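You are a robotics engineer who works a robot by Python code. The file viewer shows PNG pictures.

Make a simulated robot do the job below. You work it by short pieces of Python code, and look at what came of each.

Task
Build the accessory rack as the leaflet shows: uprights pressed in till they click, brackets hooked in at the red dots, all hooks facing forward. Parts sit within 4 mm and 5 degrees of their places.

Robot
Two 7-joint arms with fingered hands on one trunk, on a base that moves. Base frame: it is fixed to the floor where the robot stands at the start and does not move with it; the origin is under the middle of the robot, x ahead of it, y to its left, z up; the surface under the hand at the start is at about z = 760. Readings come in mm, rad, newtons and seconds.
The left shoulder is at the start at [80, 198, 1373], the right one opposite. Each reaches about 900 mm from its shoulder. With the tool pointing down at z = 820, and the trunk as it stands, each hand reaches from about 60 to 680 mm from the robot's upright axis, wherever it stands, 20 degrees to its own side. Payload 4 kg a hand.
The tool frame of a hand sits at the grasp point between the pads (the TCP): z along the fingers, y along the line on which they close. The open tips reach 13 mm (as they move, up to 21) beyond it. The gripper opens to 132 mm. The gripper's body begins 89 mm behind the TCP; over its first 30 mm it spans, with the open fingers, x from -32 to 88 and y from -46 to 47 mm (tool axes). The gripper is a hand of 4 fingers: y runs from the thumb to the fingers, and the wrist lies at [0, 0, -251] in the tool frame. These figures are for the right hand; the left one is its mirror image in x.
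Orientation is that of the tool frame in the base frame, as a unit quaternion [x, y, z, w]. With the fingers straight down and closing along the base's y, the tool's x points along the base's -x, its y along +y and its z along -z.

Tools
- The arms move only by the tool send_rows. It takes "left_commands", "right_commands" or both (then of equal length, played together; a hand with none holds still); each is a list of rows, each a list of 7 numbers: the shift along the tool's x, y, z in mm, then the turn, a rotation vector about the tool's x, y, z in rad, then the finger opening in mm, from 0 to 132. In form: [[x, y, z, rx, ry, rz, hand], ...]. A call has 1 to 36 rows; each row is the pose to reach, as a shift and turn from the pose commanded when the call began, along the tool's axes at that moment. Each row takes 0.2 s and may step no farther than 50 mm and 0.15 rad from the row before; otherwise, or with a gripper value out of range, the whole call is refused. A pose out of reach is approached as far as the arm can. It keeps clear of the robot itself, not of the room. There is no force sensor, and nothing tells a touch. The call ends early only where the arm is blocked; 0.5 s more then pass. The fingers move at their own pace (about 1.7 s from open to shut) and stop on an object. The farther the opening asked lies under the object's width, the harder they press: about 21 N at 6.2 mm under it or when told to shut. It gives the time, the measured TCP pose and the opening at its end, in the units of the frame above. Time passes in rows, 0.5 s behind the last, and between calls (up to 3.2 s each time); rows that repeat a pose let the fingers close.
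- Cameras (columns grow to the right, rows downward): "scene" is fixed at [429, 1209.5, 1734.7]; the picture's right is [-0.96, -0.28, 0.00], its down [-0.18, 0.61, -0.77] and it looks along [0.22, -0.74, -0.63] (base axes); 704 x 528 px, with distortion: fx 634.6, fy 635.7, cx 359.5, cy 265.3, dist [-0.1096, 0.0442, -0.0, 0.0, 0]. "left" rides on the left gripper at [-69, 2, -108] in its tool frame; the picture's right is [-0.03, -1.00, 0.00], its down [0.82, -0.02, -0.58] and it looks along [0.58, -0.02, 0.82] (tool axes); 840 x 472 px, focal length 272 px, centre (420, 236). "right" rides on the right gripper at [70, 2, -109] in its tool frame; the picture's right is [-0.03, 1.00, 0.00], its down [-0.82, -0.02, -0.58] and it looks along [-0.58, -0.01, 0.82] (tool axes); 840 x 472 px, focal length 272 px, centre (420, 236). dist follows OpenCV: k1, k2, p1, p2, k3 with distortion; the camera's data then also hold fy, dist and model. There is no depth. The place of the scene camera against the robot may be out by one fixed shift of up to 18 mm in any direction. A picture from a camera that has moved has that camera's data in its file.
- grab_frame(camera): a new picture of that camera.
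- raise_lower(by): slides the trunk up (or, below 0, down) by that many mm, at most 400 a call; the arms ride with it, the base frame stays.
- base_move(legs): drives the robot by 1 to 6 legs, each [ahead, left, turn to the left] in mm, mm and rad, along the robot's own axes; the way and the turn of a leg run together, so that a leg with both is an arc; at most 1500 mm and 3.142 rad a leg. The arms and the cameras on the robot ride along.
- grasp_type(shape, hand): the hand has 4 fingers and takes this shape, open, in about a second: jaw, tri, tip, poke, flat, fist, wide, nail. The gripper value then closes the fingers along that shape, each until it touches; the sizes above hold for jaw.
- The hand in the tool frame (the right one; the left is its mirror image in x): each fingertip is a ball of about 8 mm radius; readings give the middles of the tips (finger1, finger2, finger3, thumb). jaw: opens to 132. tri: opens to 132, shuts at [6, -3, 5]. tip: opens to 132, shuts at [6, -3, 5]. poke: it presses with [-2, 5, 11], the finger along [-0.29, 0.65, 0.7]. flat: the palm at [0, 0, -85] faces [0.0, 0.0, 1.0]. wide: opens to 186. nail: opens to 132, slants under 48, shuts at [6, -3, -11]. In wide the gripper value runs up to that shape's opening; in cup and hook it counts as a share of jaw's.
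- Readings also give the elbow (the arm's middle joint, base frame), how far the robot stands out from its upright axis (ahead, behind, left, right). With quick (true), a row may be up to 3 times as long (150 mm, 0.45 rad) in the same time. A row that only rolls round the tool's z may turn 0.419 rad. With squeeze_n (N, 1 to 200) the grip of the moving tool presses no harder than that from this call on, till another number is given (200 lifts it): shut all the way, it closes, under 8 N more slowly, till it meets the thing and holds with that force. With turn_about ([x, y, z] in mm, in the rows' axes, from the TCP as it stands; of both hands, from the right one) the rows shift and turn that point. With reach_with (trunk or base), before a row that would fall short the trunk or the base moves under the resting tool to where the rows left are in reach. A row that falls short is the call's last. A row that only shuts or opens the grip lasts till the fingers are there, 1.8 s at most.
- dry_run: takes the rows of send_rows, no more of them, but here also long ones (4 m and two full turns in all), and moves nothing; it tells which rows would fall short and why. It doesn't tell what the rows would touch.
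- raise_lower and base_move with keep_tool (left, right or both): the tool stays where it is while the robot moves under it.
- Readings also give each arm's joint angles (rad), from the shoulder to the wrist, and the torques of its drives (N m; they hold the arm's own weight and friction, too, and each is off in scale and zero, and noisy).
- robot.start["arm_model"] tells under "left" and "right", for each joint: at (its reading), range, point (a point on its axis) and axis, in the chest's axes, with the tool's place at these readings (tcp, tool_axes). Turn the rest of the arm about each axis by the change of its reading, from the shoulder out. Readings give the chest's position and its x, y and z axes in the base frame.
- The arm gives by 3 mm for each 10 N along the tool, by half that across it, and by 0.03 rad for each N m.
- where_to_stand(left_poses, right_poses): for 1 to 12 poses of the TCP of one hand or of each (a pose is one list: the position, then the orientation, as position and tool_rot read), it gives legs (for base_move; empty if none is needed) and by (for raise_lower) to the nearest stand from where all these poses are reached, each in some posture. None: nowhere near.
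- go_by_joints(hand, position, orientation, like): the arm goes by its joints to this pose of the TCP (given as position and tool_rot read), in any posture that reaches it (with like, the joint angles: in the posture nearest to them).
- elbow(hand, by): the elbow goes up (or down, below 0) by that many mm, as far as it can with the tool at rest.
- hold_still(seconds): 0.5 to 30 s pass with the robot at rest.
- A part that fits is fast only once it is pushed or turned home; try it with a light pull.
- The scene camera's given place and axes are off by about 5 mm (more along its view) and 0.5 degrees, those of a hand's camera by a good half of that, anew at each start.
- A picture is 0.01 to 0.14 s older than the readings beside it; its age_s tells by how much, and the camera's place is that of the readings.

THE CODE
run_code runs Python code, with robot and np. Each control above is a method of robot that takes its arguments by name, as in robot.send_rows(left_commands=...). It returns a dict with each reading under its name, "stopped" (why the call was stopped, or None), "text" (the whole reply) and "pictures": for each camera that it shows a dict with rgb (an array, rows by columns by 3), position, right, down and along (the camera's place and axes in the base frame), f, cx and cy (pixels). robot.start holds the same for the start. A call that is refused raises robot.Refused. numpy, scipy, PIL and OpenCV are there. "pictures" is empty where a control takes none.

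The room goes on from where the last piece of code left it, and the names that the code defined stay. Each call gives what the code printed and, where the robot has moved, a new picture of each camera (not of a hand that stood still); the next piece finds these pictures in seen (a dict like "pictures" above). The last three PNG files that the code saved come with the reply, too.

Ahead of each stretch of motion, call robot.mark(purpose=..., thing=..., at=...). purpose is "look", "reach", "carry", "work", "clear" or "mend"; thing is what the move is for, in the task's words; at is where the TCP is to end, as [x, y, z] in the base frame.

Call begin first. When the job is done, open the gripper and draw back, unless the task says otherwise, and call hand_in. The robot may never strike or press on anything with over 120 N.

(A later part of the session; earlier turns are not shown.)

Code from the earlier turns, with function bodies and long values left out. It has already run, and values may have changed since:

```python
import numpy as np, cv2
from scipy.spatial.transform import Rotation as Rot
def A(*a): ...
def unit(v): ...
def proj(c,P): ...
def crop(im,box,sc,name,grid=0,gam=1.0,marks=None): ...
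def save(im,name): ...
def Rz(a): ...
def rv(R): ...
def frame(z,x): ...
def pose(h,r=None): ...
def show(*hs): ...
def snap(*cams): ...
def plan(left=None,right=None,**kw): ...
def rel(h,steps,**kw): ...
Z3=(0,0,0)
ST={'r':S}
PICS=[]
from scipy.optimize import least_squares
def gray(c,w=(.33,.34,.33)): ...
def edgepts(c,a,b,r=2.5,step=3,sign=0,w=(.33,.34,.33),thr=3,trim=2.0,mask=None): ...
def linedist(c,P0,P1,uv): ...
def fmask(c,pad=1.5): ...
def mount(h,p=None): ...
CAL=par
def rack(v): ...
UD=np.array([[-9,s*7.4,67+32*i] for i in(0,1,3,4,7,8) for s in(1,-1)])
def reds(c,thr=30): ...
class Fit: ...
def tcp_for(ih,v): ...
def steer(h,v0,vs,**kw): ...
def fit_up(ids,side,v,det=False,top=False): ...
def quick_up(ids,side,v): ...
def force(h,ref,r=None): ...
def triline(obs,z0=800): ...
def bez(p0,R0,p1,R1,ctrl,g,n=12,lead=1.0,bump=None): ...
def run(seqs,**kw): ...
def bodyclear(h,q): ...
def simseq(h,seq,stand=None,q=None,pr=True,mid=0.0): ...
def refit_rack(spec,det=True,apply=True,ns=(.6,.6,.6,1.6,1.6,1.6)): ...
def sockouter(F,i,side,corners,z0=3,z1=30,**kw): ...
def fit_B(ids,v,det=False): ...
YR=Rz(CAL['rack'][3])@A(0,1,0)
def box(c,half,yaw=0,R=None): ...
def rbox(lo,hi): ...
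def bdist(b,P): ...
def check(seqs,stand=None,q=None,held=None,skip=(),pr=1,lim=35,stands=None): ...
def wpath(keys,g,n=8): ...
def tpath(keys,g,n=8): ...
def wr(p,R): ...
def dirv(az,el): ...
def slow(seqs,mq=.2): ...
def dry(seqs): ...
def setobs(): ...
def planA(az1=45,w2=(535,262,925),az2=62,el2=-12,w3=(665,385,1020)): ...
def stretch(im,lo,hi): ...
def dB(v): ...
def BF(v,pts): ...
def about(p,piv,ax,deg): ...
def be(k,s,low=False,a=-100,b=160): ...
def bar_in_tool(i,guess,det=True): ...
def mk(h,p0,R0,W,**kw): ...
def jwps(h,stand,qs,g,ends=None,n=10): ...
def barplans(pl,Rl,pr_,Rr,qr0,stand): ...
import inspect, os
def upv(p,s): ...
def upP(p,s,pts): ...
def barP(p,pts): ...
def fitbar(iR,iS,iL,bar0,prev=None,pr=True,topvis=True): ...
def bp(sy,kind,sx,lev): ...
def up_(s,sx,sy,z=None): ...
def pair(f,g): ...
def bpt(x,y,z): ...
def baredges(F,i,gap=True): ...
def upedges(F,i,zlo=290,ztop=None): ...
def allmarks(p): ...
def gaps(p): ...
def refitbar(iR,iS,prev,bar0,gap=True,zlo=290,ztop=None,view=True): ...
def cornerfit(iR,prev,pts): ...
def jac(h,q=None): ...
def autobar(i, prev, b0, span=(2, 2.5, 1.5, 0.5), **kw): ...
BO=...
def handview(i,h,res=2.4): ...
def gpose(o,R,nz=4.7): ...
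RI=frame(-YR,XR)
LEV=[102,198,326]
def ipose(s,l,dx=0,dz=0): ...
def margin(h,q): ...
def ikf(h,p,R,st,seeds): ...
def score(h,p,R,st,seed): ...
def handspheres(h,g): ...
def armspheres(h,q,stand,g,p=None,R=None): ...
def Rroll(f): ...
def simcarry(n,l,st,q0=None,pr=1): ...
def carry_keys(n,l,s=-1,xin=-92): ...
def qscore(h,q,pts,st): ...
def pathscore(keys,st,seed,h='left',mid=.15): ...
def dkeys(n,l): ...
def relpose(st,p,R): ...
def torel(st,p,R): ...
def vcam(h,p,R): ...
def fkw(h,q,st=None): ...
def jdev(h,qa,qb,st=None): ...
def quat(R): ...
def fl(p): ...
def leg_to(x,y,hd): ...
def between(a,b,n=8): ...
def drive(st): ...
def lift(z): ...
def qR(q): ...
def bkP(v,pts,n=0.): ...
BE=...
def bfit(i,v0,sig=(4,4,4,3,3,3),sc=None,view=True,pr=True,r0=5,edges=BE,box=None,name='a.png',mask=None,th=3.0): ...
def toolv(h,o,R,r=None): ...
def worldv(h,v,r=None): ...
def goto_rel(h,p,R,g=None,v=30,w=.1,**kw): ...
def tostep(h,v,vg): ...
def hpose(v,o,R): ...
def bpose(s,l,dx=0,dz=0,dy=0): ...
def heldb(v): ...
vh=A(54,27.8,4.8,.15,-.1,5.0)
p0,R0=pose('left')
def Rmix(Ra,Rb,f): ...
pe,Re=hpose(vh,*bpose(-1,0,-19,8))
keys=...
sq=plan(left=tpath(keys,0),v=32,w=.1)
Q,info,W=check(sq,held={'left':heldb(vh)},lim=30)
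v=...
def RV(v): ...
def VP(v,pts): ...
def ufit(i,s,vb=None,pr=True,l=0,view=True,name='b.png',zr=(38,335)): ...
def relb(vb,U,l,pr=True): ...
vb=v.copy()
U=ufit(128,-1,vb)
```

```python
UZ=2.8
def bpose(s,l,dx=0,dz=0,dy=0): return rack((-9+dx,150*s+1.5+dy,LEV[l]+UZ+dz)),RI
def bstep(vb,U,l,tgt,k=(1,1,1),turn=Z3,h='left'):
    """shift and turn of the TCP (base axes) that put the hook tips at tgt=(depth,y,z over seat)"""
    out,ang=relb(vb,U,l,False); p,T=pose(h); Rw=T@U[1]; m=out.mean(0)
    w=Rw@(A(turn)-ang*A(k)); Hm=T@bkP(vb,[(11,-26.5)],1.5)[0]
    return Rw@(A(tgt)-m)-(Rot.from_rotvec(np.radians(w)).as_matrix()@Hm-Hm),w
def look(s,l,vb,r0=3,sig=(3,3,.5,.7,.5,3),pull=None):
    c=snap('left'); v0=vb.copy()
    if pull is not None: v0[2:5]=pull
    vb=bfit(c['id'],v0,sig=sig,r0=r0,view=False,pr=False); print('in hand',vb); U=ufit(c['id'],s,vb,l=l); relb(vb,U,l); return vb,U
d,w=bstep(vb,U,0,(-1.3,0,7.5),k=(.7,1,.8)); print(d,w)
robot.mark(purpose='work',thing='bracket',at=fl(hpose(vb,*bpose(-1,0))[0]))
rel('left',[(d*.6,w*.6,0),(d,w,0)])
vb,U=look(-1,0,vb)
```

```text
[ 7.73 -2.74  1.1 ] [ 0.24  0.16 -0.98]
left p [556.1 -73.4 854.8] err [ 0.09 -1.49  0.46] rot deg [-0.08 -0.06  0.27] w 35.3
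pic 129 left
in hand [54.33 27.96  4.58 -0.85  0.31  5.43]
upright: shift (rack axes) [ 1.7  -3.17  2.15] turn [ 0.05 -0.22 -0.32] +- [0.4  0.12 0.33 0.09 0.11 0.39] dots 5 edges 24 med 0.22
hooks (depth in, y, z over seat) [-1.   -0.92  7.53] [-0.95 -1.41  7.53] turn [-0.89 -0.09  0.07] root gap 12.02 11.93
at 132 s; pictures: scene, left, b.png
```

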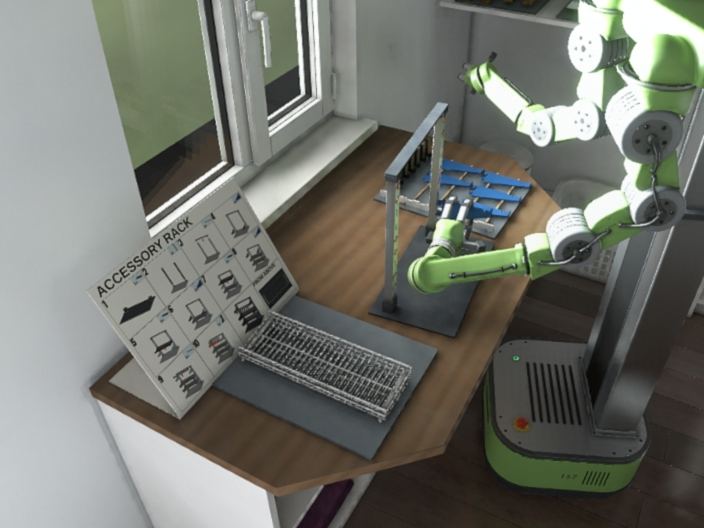

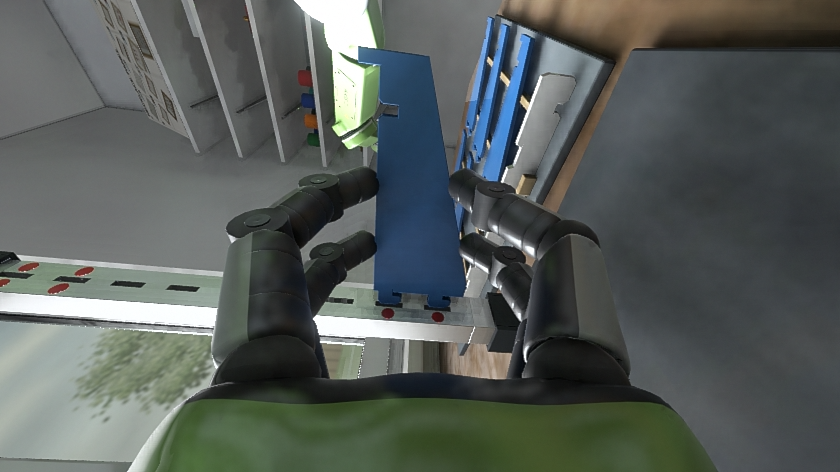

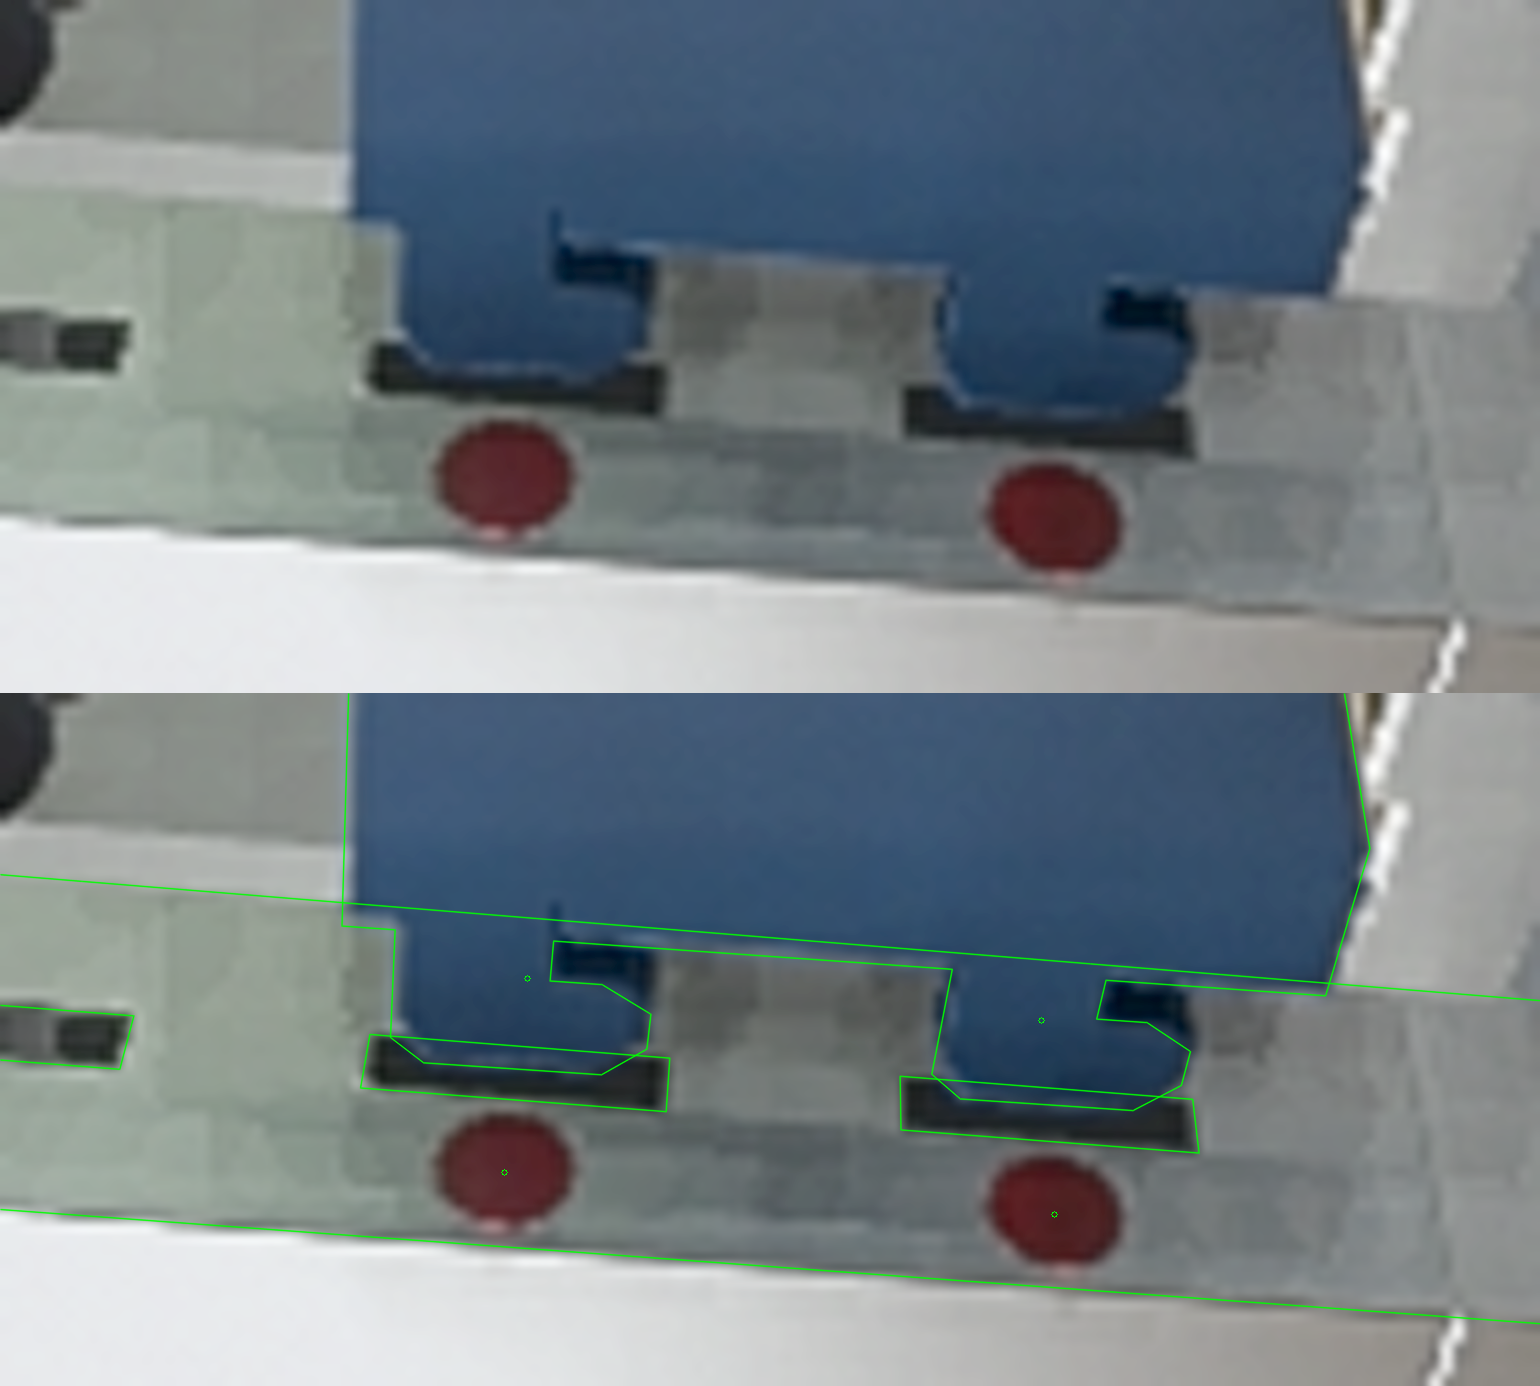

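```python
ref=ST['r']
d,w=bstep(vb,U,0,(1.3,-.1,7.5),k=(.3,1,0)); d0,_=bstep(vb,U,0,(-.7,-.1,7.5),k=(.3,1,0)); print(d,w)
rel('left',[(d0,w,0),(d,w,0)]); print(force('left',ref))
vb,U=look(-1,0,vb,pull=(4.8,-.1,.2))
```

```text
[2.39 0.76 0.12] [0.28 0.06 0.  ]
left p [559.9 -72.1 853.1] err [ 1.5  -0.95 -1.36] rot deg [0.15 0.17 0.41] w 35.3
[ 1.6  2.6 -0.  -0.2  0.1 -0.5]
pic 130 left
in hand [54.32 27.93  4.79 -0.71  0.11  5.4 ]
upright: shift (rack axes) [-0.55  0.14 -0.72] turn [ 0.35  0.32 -0.58] +- [1.08 0.88 0.87 0.14 0.19 0.49] dots 3 edges 18 med 0.21
hooks (depth in, y, z over seat) [ 4.8  -2.55  8.15] [ 4.94 -2.87  8.15] turn [-0.57 -0.25  0.26] root gap 6.25 5.99
at 133 s; pictures: scene, b.png
```

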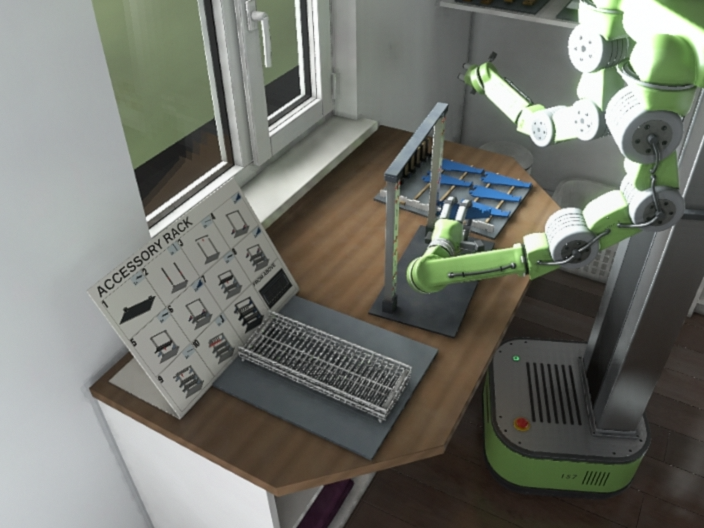

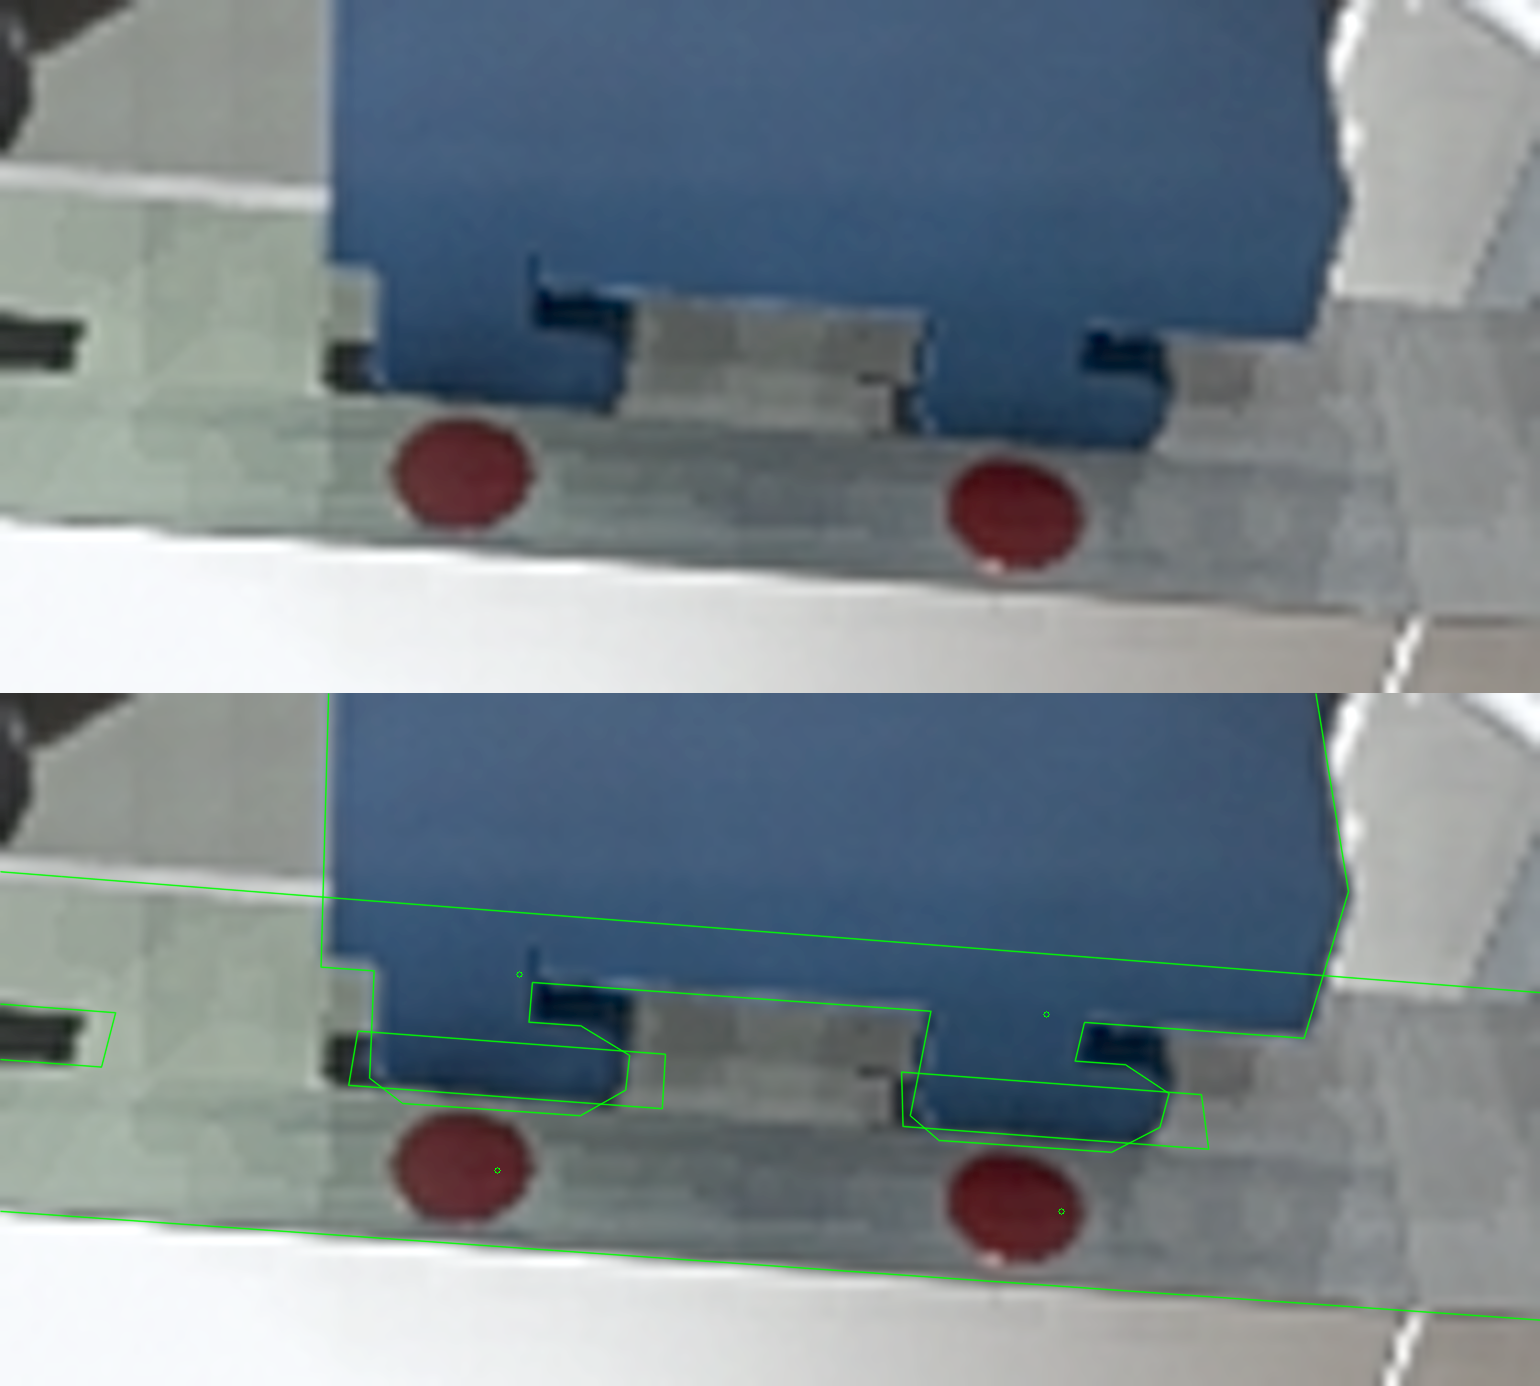

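```python
UO={1:A(1.0,-1.5,2.6),-1:A(1.8,-2.2,2.6)}
src=inspect.getsource(ufit)
src=src.replace("rack((0,150*s,zc))-p)","rack(A(0,150*s,zc)+UO[s])-p)").replace("((14,0),(5,2.5),(3,1.6))","((13,0),(9,0),(5,2.5),(3,1.6))").replace("if e[j]<md and all(","if e[j]<md and (it>0 or abs(UD[j][2]-zc)<20) and all(").replace("loss='cauchy' if it else 'linear'","loss='cauchy' if it>1 else 'linear'")
open('lib8.py','w').write(src); exec(src)
U=ufit(130,-1,vb); relb(vb,U,0);
```

```text
upright: shift (rack axes) [ 0.54  0.19 -1.26] turn [ 0.08 -0.1  -0.06] +- [0.53 0.27 0.44 0.1  0.12 0.37] dots 3 edges 20 med 0.21
hooks (depth in, y, z over seat) [ 2.   -0.46  6.1 ] [ 1.91 -0.63  6.1 ] turn [-0.31  0.16 -0.26] root gap 8.969999999999999 9.14
at 133 s; pictures: b.png
```

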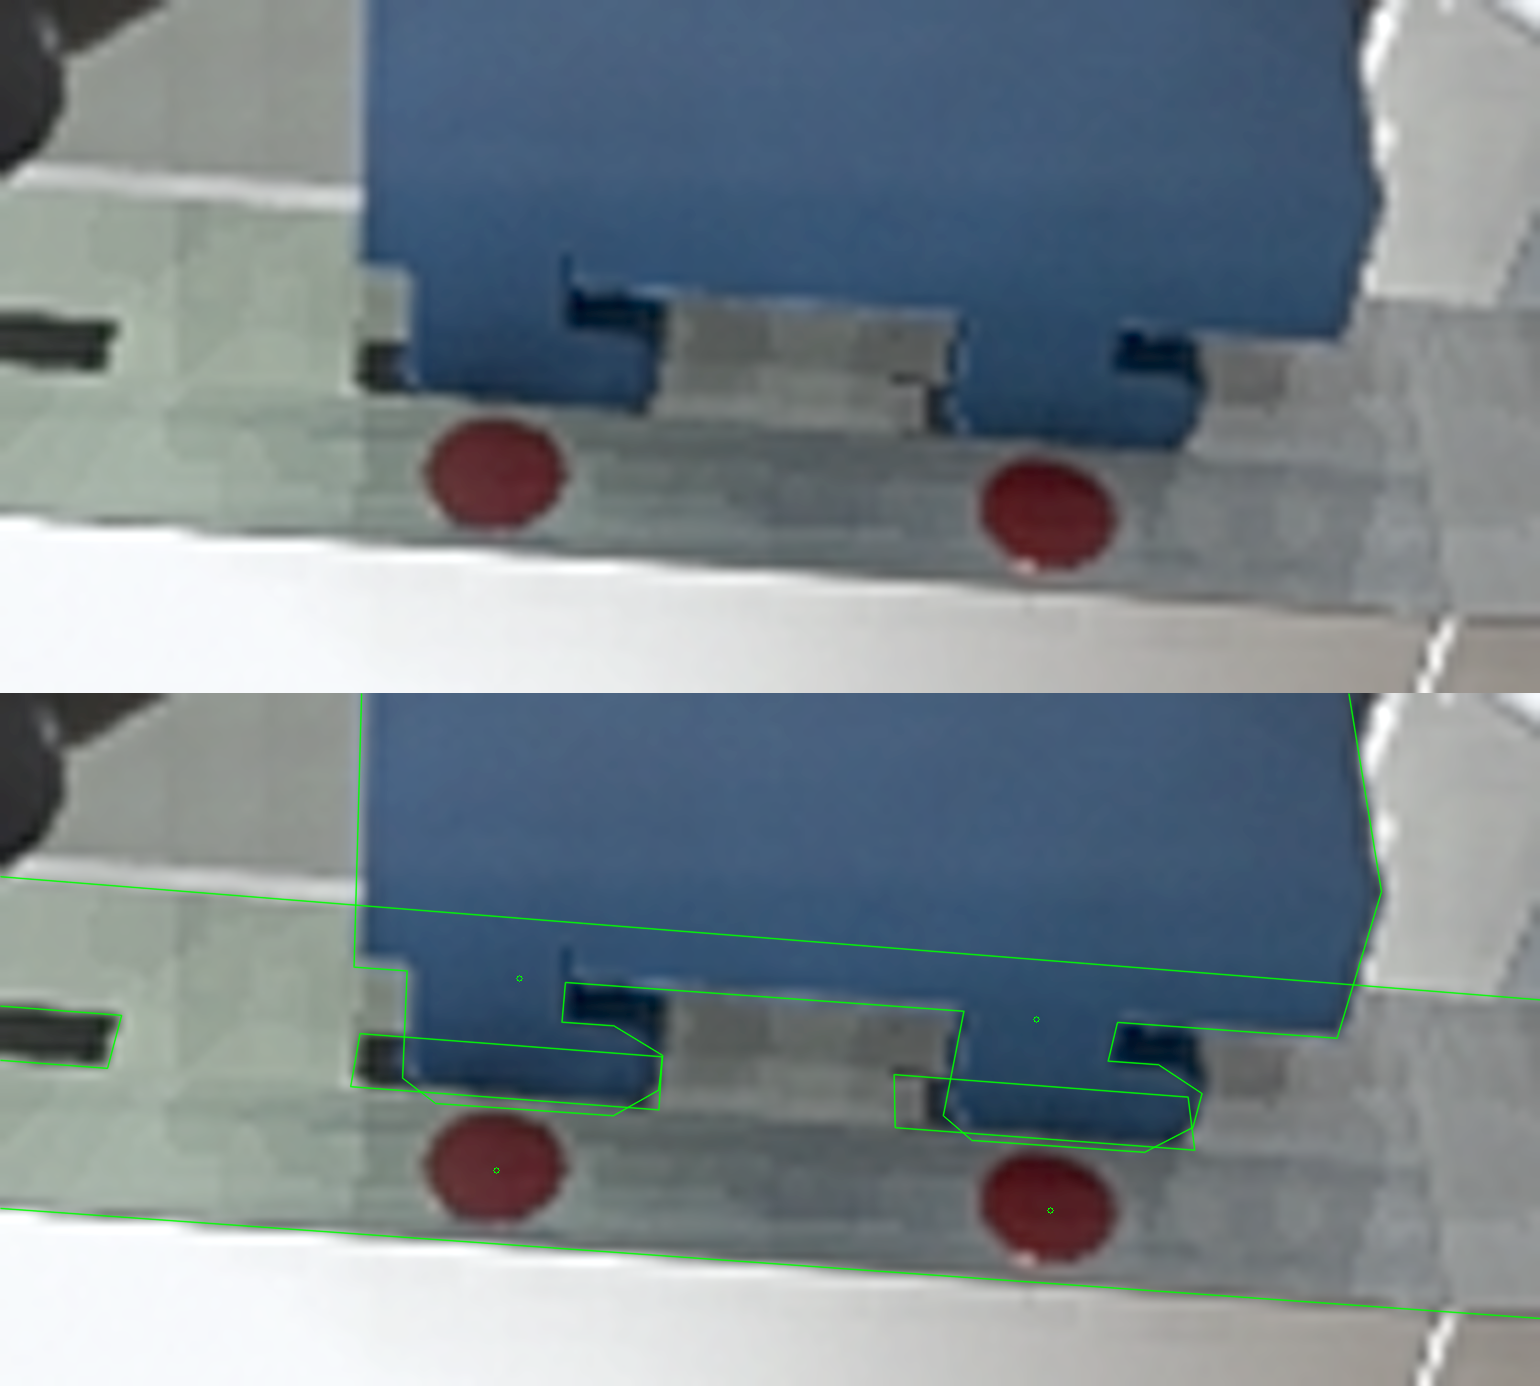

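```python
st_=[bstep(vb,U,0,(x,-.1,7.5),k=(0,0,0)) for x in(3,7,10,11)]
rel('left',[(d,w,0) for d,w in st_]); print(force('left',ref))
vb,U=look(-1,0,vb,pull=(4.8,-.1,.2))
```

```text
left p [567.7 -72.4 856.3] err [ 0.26 -0.64  0.43] rot deg [0.14 0.01 0.41] w 35.3
[ 4.1  0.2 -1.7 -0.2 -0.1 -0.6]
pic 131 left
in hand [54.32 27.85  5.46 -1.07 -0.7   5.37]
upright: shift (rack axes) [-0.1  -0.22 -0.25] turn [ 0.11 -0.02 -0.49] +- [0.9  0.76 0.8  0.13 0.16 0.41] dots 3 edges 18 med 0.16
hooks (depth in, y, z over seat) [10.33 -0.31  8.4 ] [10.35 -0.72  8.4 ] turn [-0.72 -0.04 -0.63] root gap 0.6799999999999997 0.6400000000000006
at 134 s; pictures: scene, left, b.png
```

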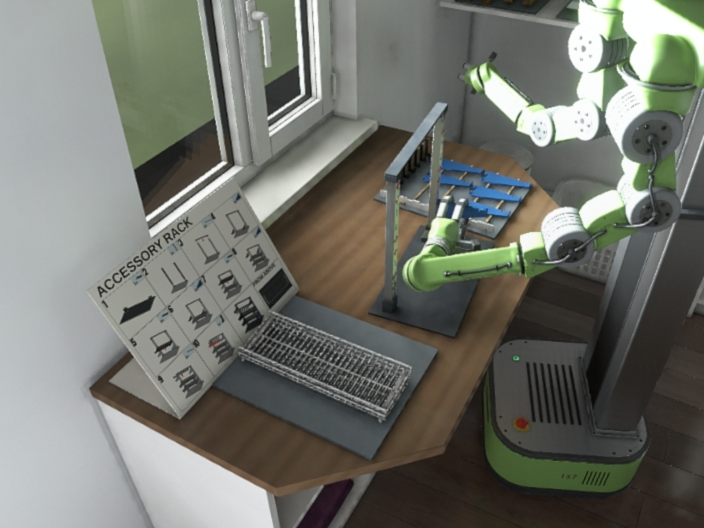

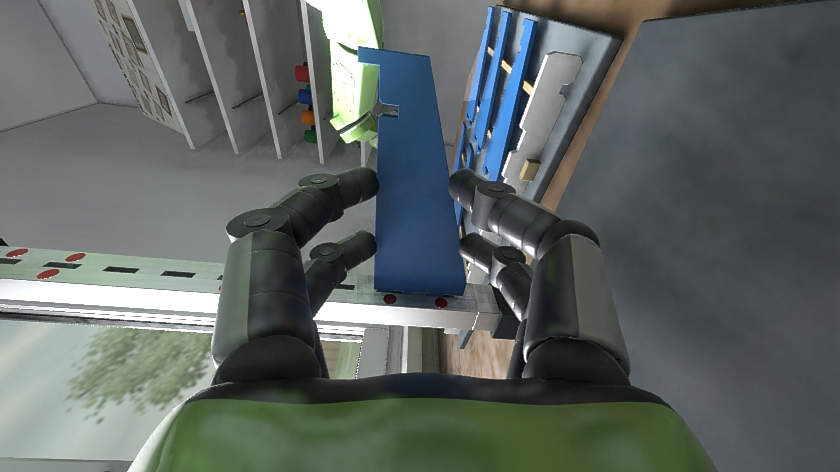

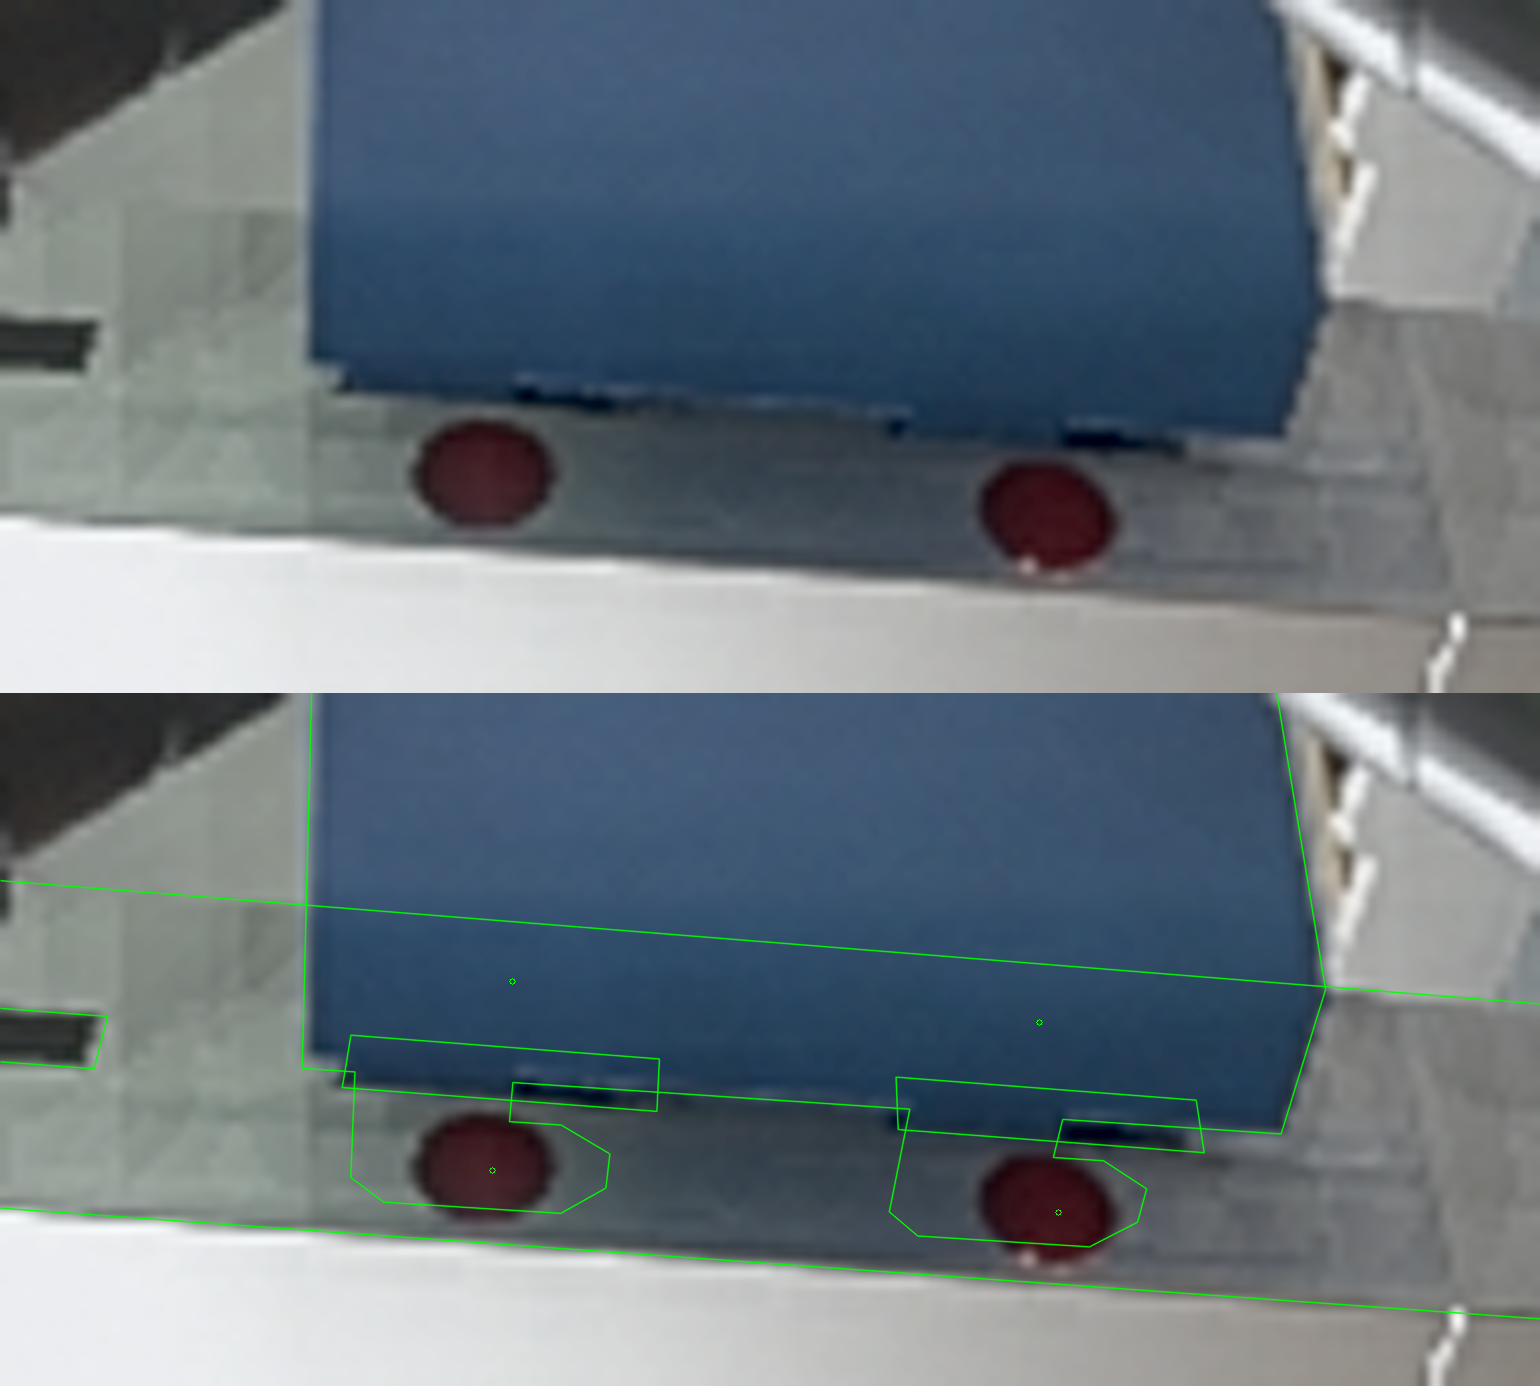

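```python
src=src.replace("def ufit(i,s,vb=None,","def ufit(i,s,vb=None,inside=False,").replace("bkP(vb,BO))","bkP(vb,BO[:13] if inside else BO))").replace("bkP(vb,BO,3)","bkP(vb,BO[:13] if inside else BO,3)").replace("np.ones((5,5))","np.ones((3,3))").replace("4.3*","3.6*"); open('lib8.py','w').write(src); exec(src)
def look(s,l,vb,inside=False,r0=3,pull=None,fix=False):
    c=snap('left'); v0=vb.copy()
    if pull is not None: v0[2:5]=pull
    vb=bfit(c['id'],v0,sig=(3,3,.1,.1,.1,3) if inside or fix else (3,3,.4,.5,.4,3),r0=r0,view=False,pr=False,edges=[e for e in BE if not(inside and e[0][0]>=0)]); print('in hand',vb)
    U=ufit(c['id'],s,vb,l=l,inside=inside); relb(vb,U,l); return vb,U
vb[2:5]=(4.8,-.2,.1); vb=bfit(131,vb,sig=(3,3,.1,.1,.1,3),view=False,pr=False,r0=2,edges=[e for e in BE if e[0][0]<0]); U=ufit(131,-1,vb,inside=True,view=False); relb(vb,U,0)
out,_=relb(vb,U,0,False); y=out[:,1].mean()*.5
st_=[bstep(vb,U,0,(11.1,y,z),k=(0,0,0)) for z in(6,2.5,0,-.9)]
rel('left',[(d,w,0) for d,w in st_]); print(force('left',ref))
vb,U=look(-1,0,vb,inside=True)
```

```text
upright: shift (rack axes) [-0.04 -0.2  -0.23] turn [ 0.12 -0.03 -0.52] +- [0.36 0.17 0.32 0.09 0.1  0.42] dots 4 edges 18 med 0.16
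hooks (depth in, y, z over seat) [10.27  0.55  8.39] [10.29  0.59  8.39] turn [ 0.08 -0.03 -0.  ] root gap 0.7400000000000002 0.7100000000000009
left p [566.9 -74.1 847.3] err [-1.33 -1.97  0.72] rot deg [0.14 0.01 0.41] w 35.4
[ 1.7  1.8 -2.2 -0.2 -0.  -0.3]
pic 132 left
in hand [54.02 28.95  4.89 -0.3  -0.07  6.24]
upright: shift (rack axes) [-1.51 -1.6   0.15] turn [-0.   -0.84 -0.84] +- [0.5  0.22 0.46 0.12 0.14 0.45] dots 4 edges 20 med 0.15
hooks (depth in, y, z over seat) [11.24  0.1   0.24] [11.29  0.2   0.24] turn [ 0.18 -0.1   0.31] root gap -0.22000000000000064 -0.3200000000000003
at 135 s; pictures: scene, left, b.png
```

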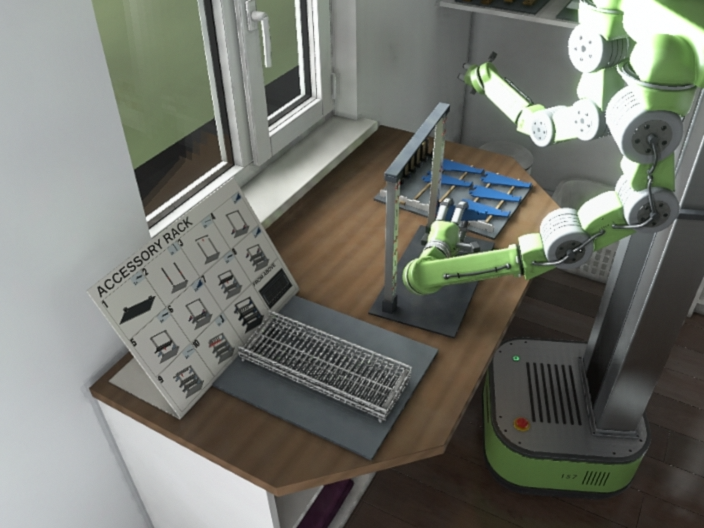

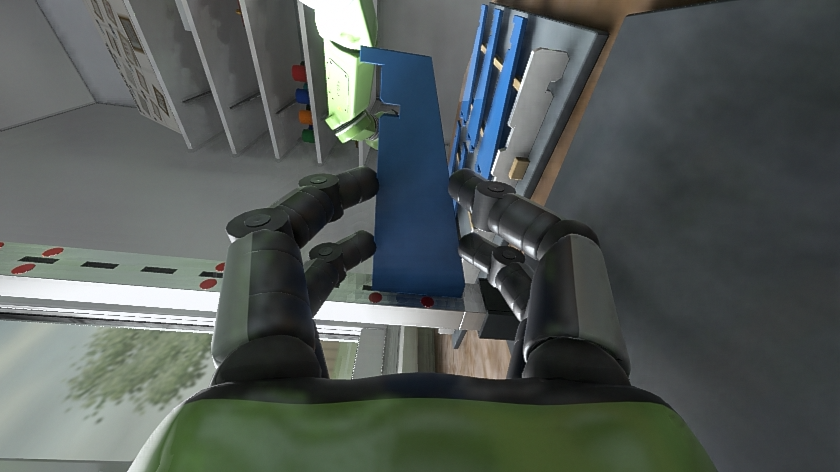

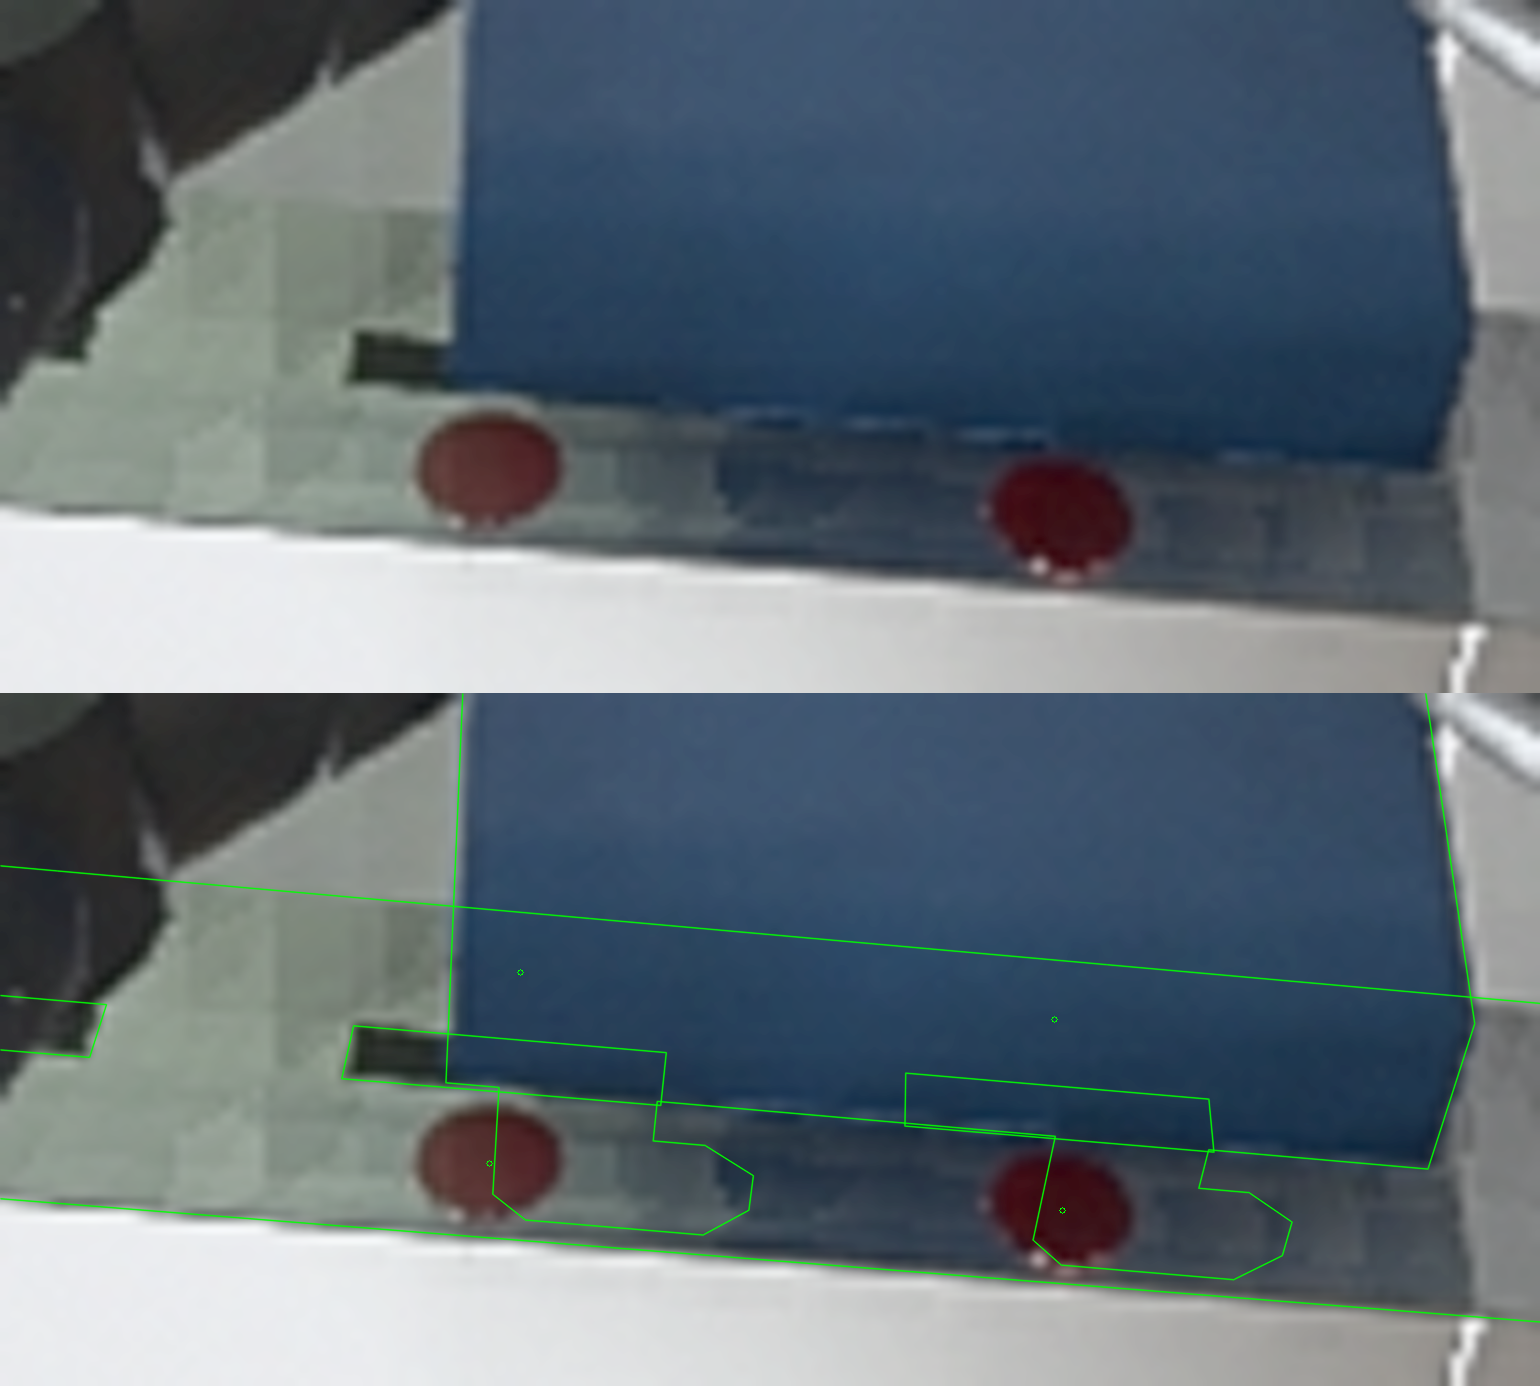

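```python
robot.mark(purpose='clear',thing='bracket',at=fl(pose('left')[0]+30*YR))
rel('left',[(Z3,Z3,62)])
c=snap('left'); vb=bfit(c['id'],vb,sig=(3,3,1,2,2,3),r0=4,view=False,edges=[e for e in BE if e[0][0]<0]); U=ufit(c['id'],-1,vb,inside=True); relb(vb,U,0); show('left')
```

```text
left p [566.9 -74.1 847.1] err [-1.33 -1.97  0.52] rot deg [ 0.31 -0.01  0.4 ] w 61.4
pic 133 left
bracket in tool [53.44 29.39  5.28 -0.12  0.06  7.11] +- [0.07 0.1  0.82 0.96 0.41 0.06] edges [(40, 0, -0.02), (14, 0, -0.09), (34, 1, 0.07), (32, 0, -0.08), (6, 0, -0.01), (7, 0, 0.19)]
upright: shift (rack axes) [-1.64 -1.52  0.43] turn [ 0.21 -1.06 -1.08] +- [0.4  0.15 0.37 0.1  0.12 0.45] dots 4 edges 17 med 0.15
hooks (depth in, y, z over seat) [11.04 -0.33  0.38] [11.44 -0.15  0.38] turn [ 0.32 -0.73  0.66] root gap 0.08999999999999986 -0.6300000000000008
left p [566.9 -74.1 847.1] x [0.9882, -0.1219, -0.0927] z [-0.1234, -0.9923, -0.0113] w 61.4 q [ 0.04 -0.29  1.01  0.58  2.4  -2.43 -0.84] elb [317.5, 117.5, 964.7]
t 137.0 stand [ 188.6 -110.9   10.  1228.8]
at 137 s; pictures: scene, left, b.png
```

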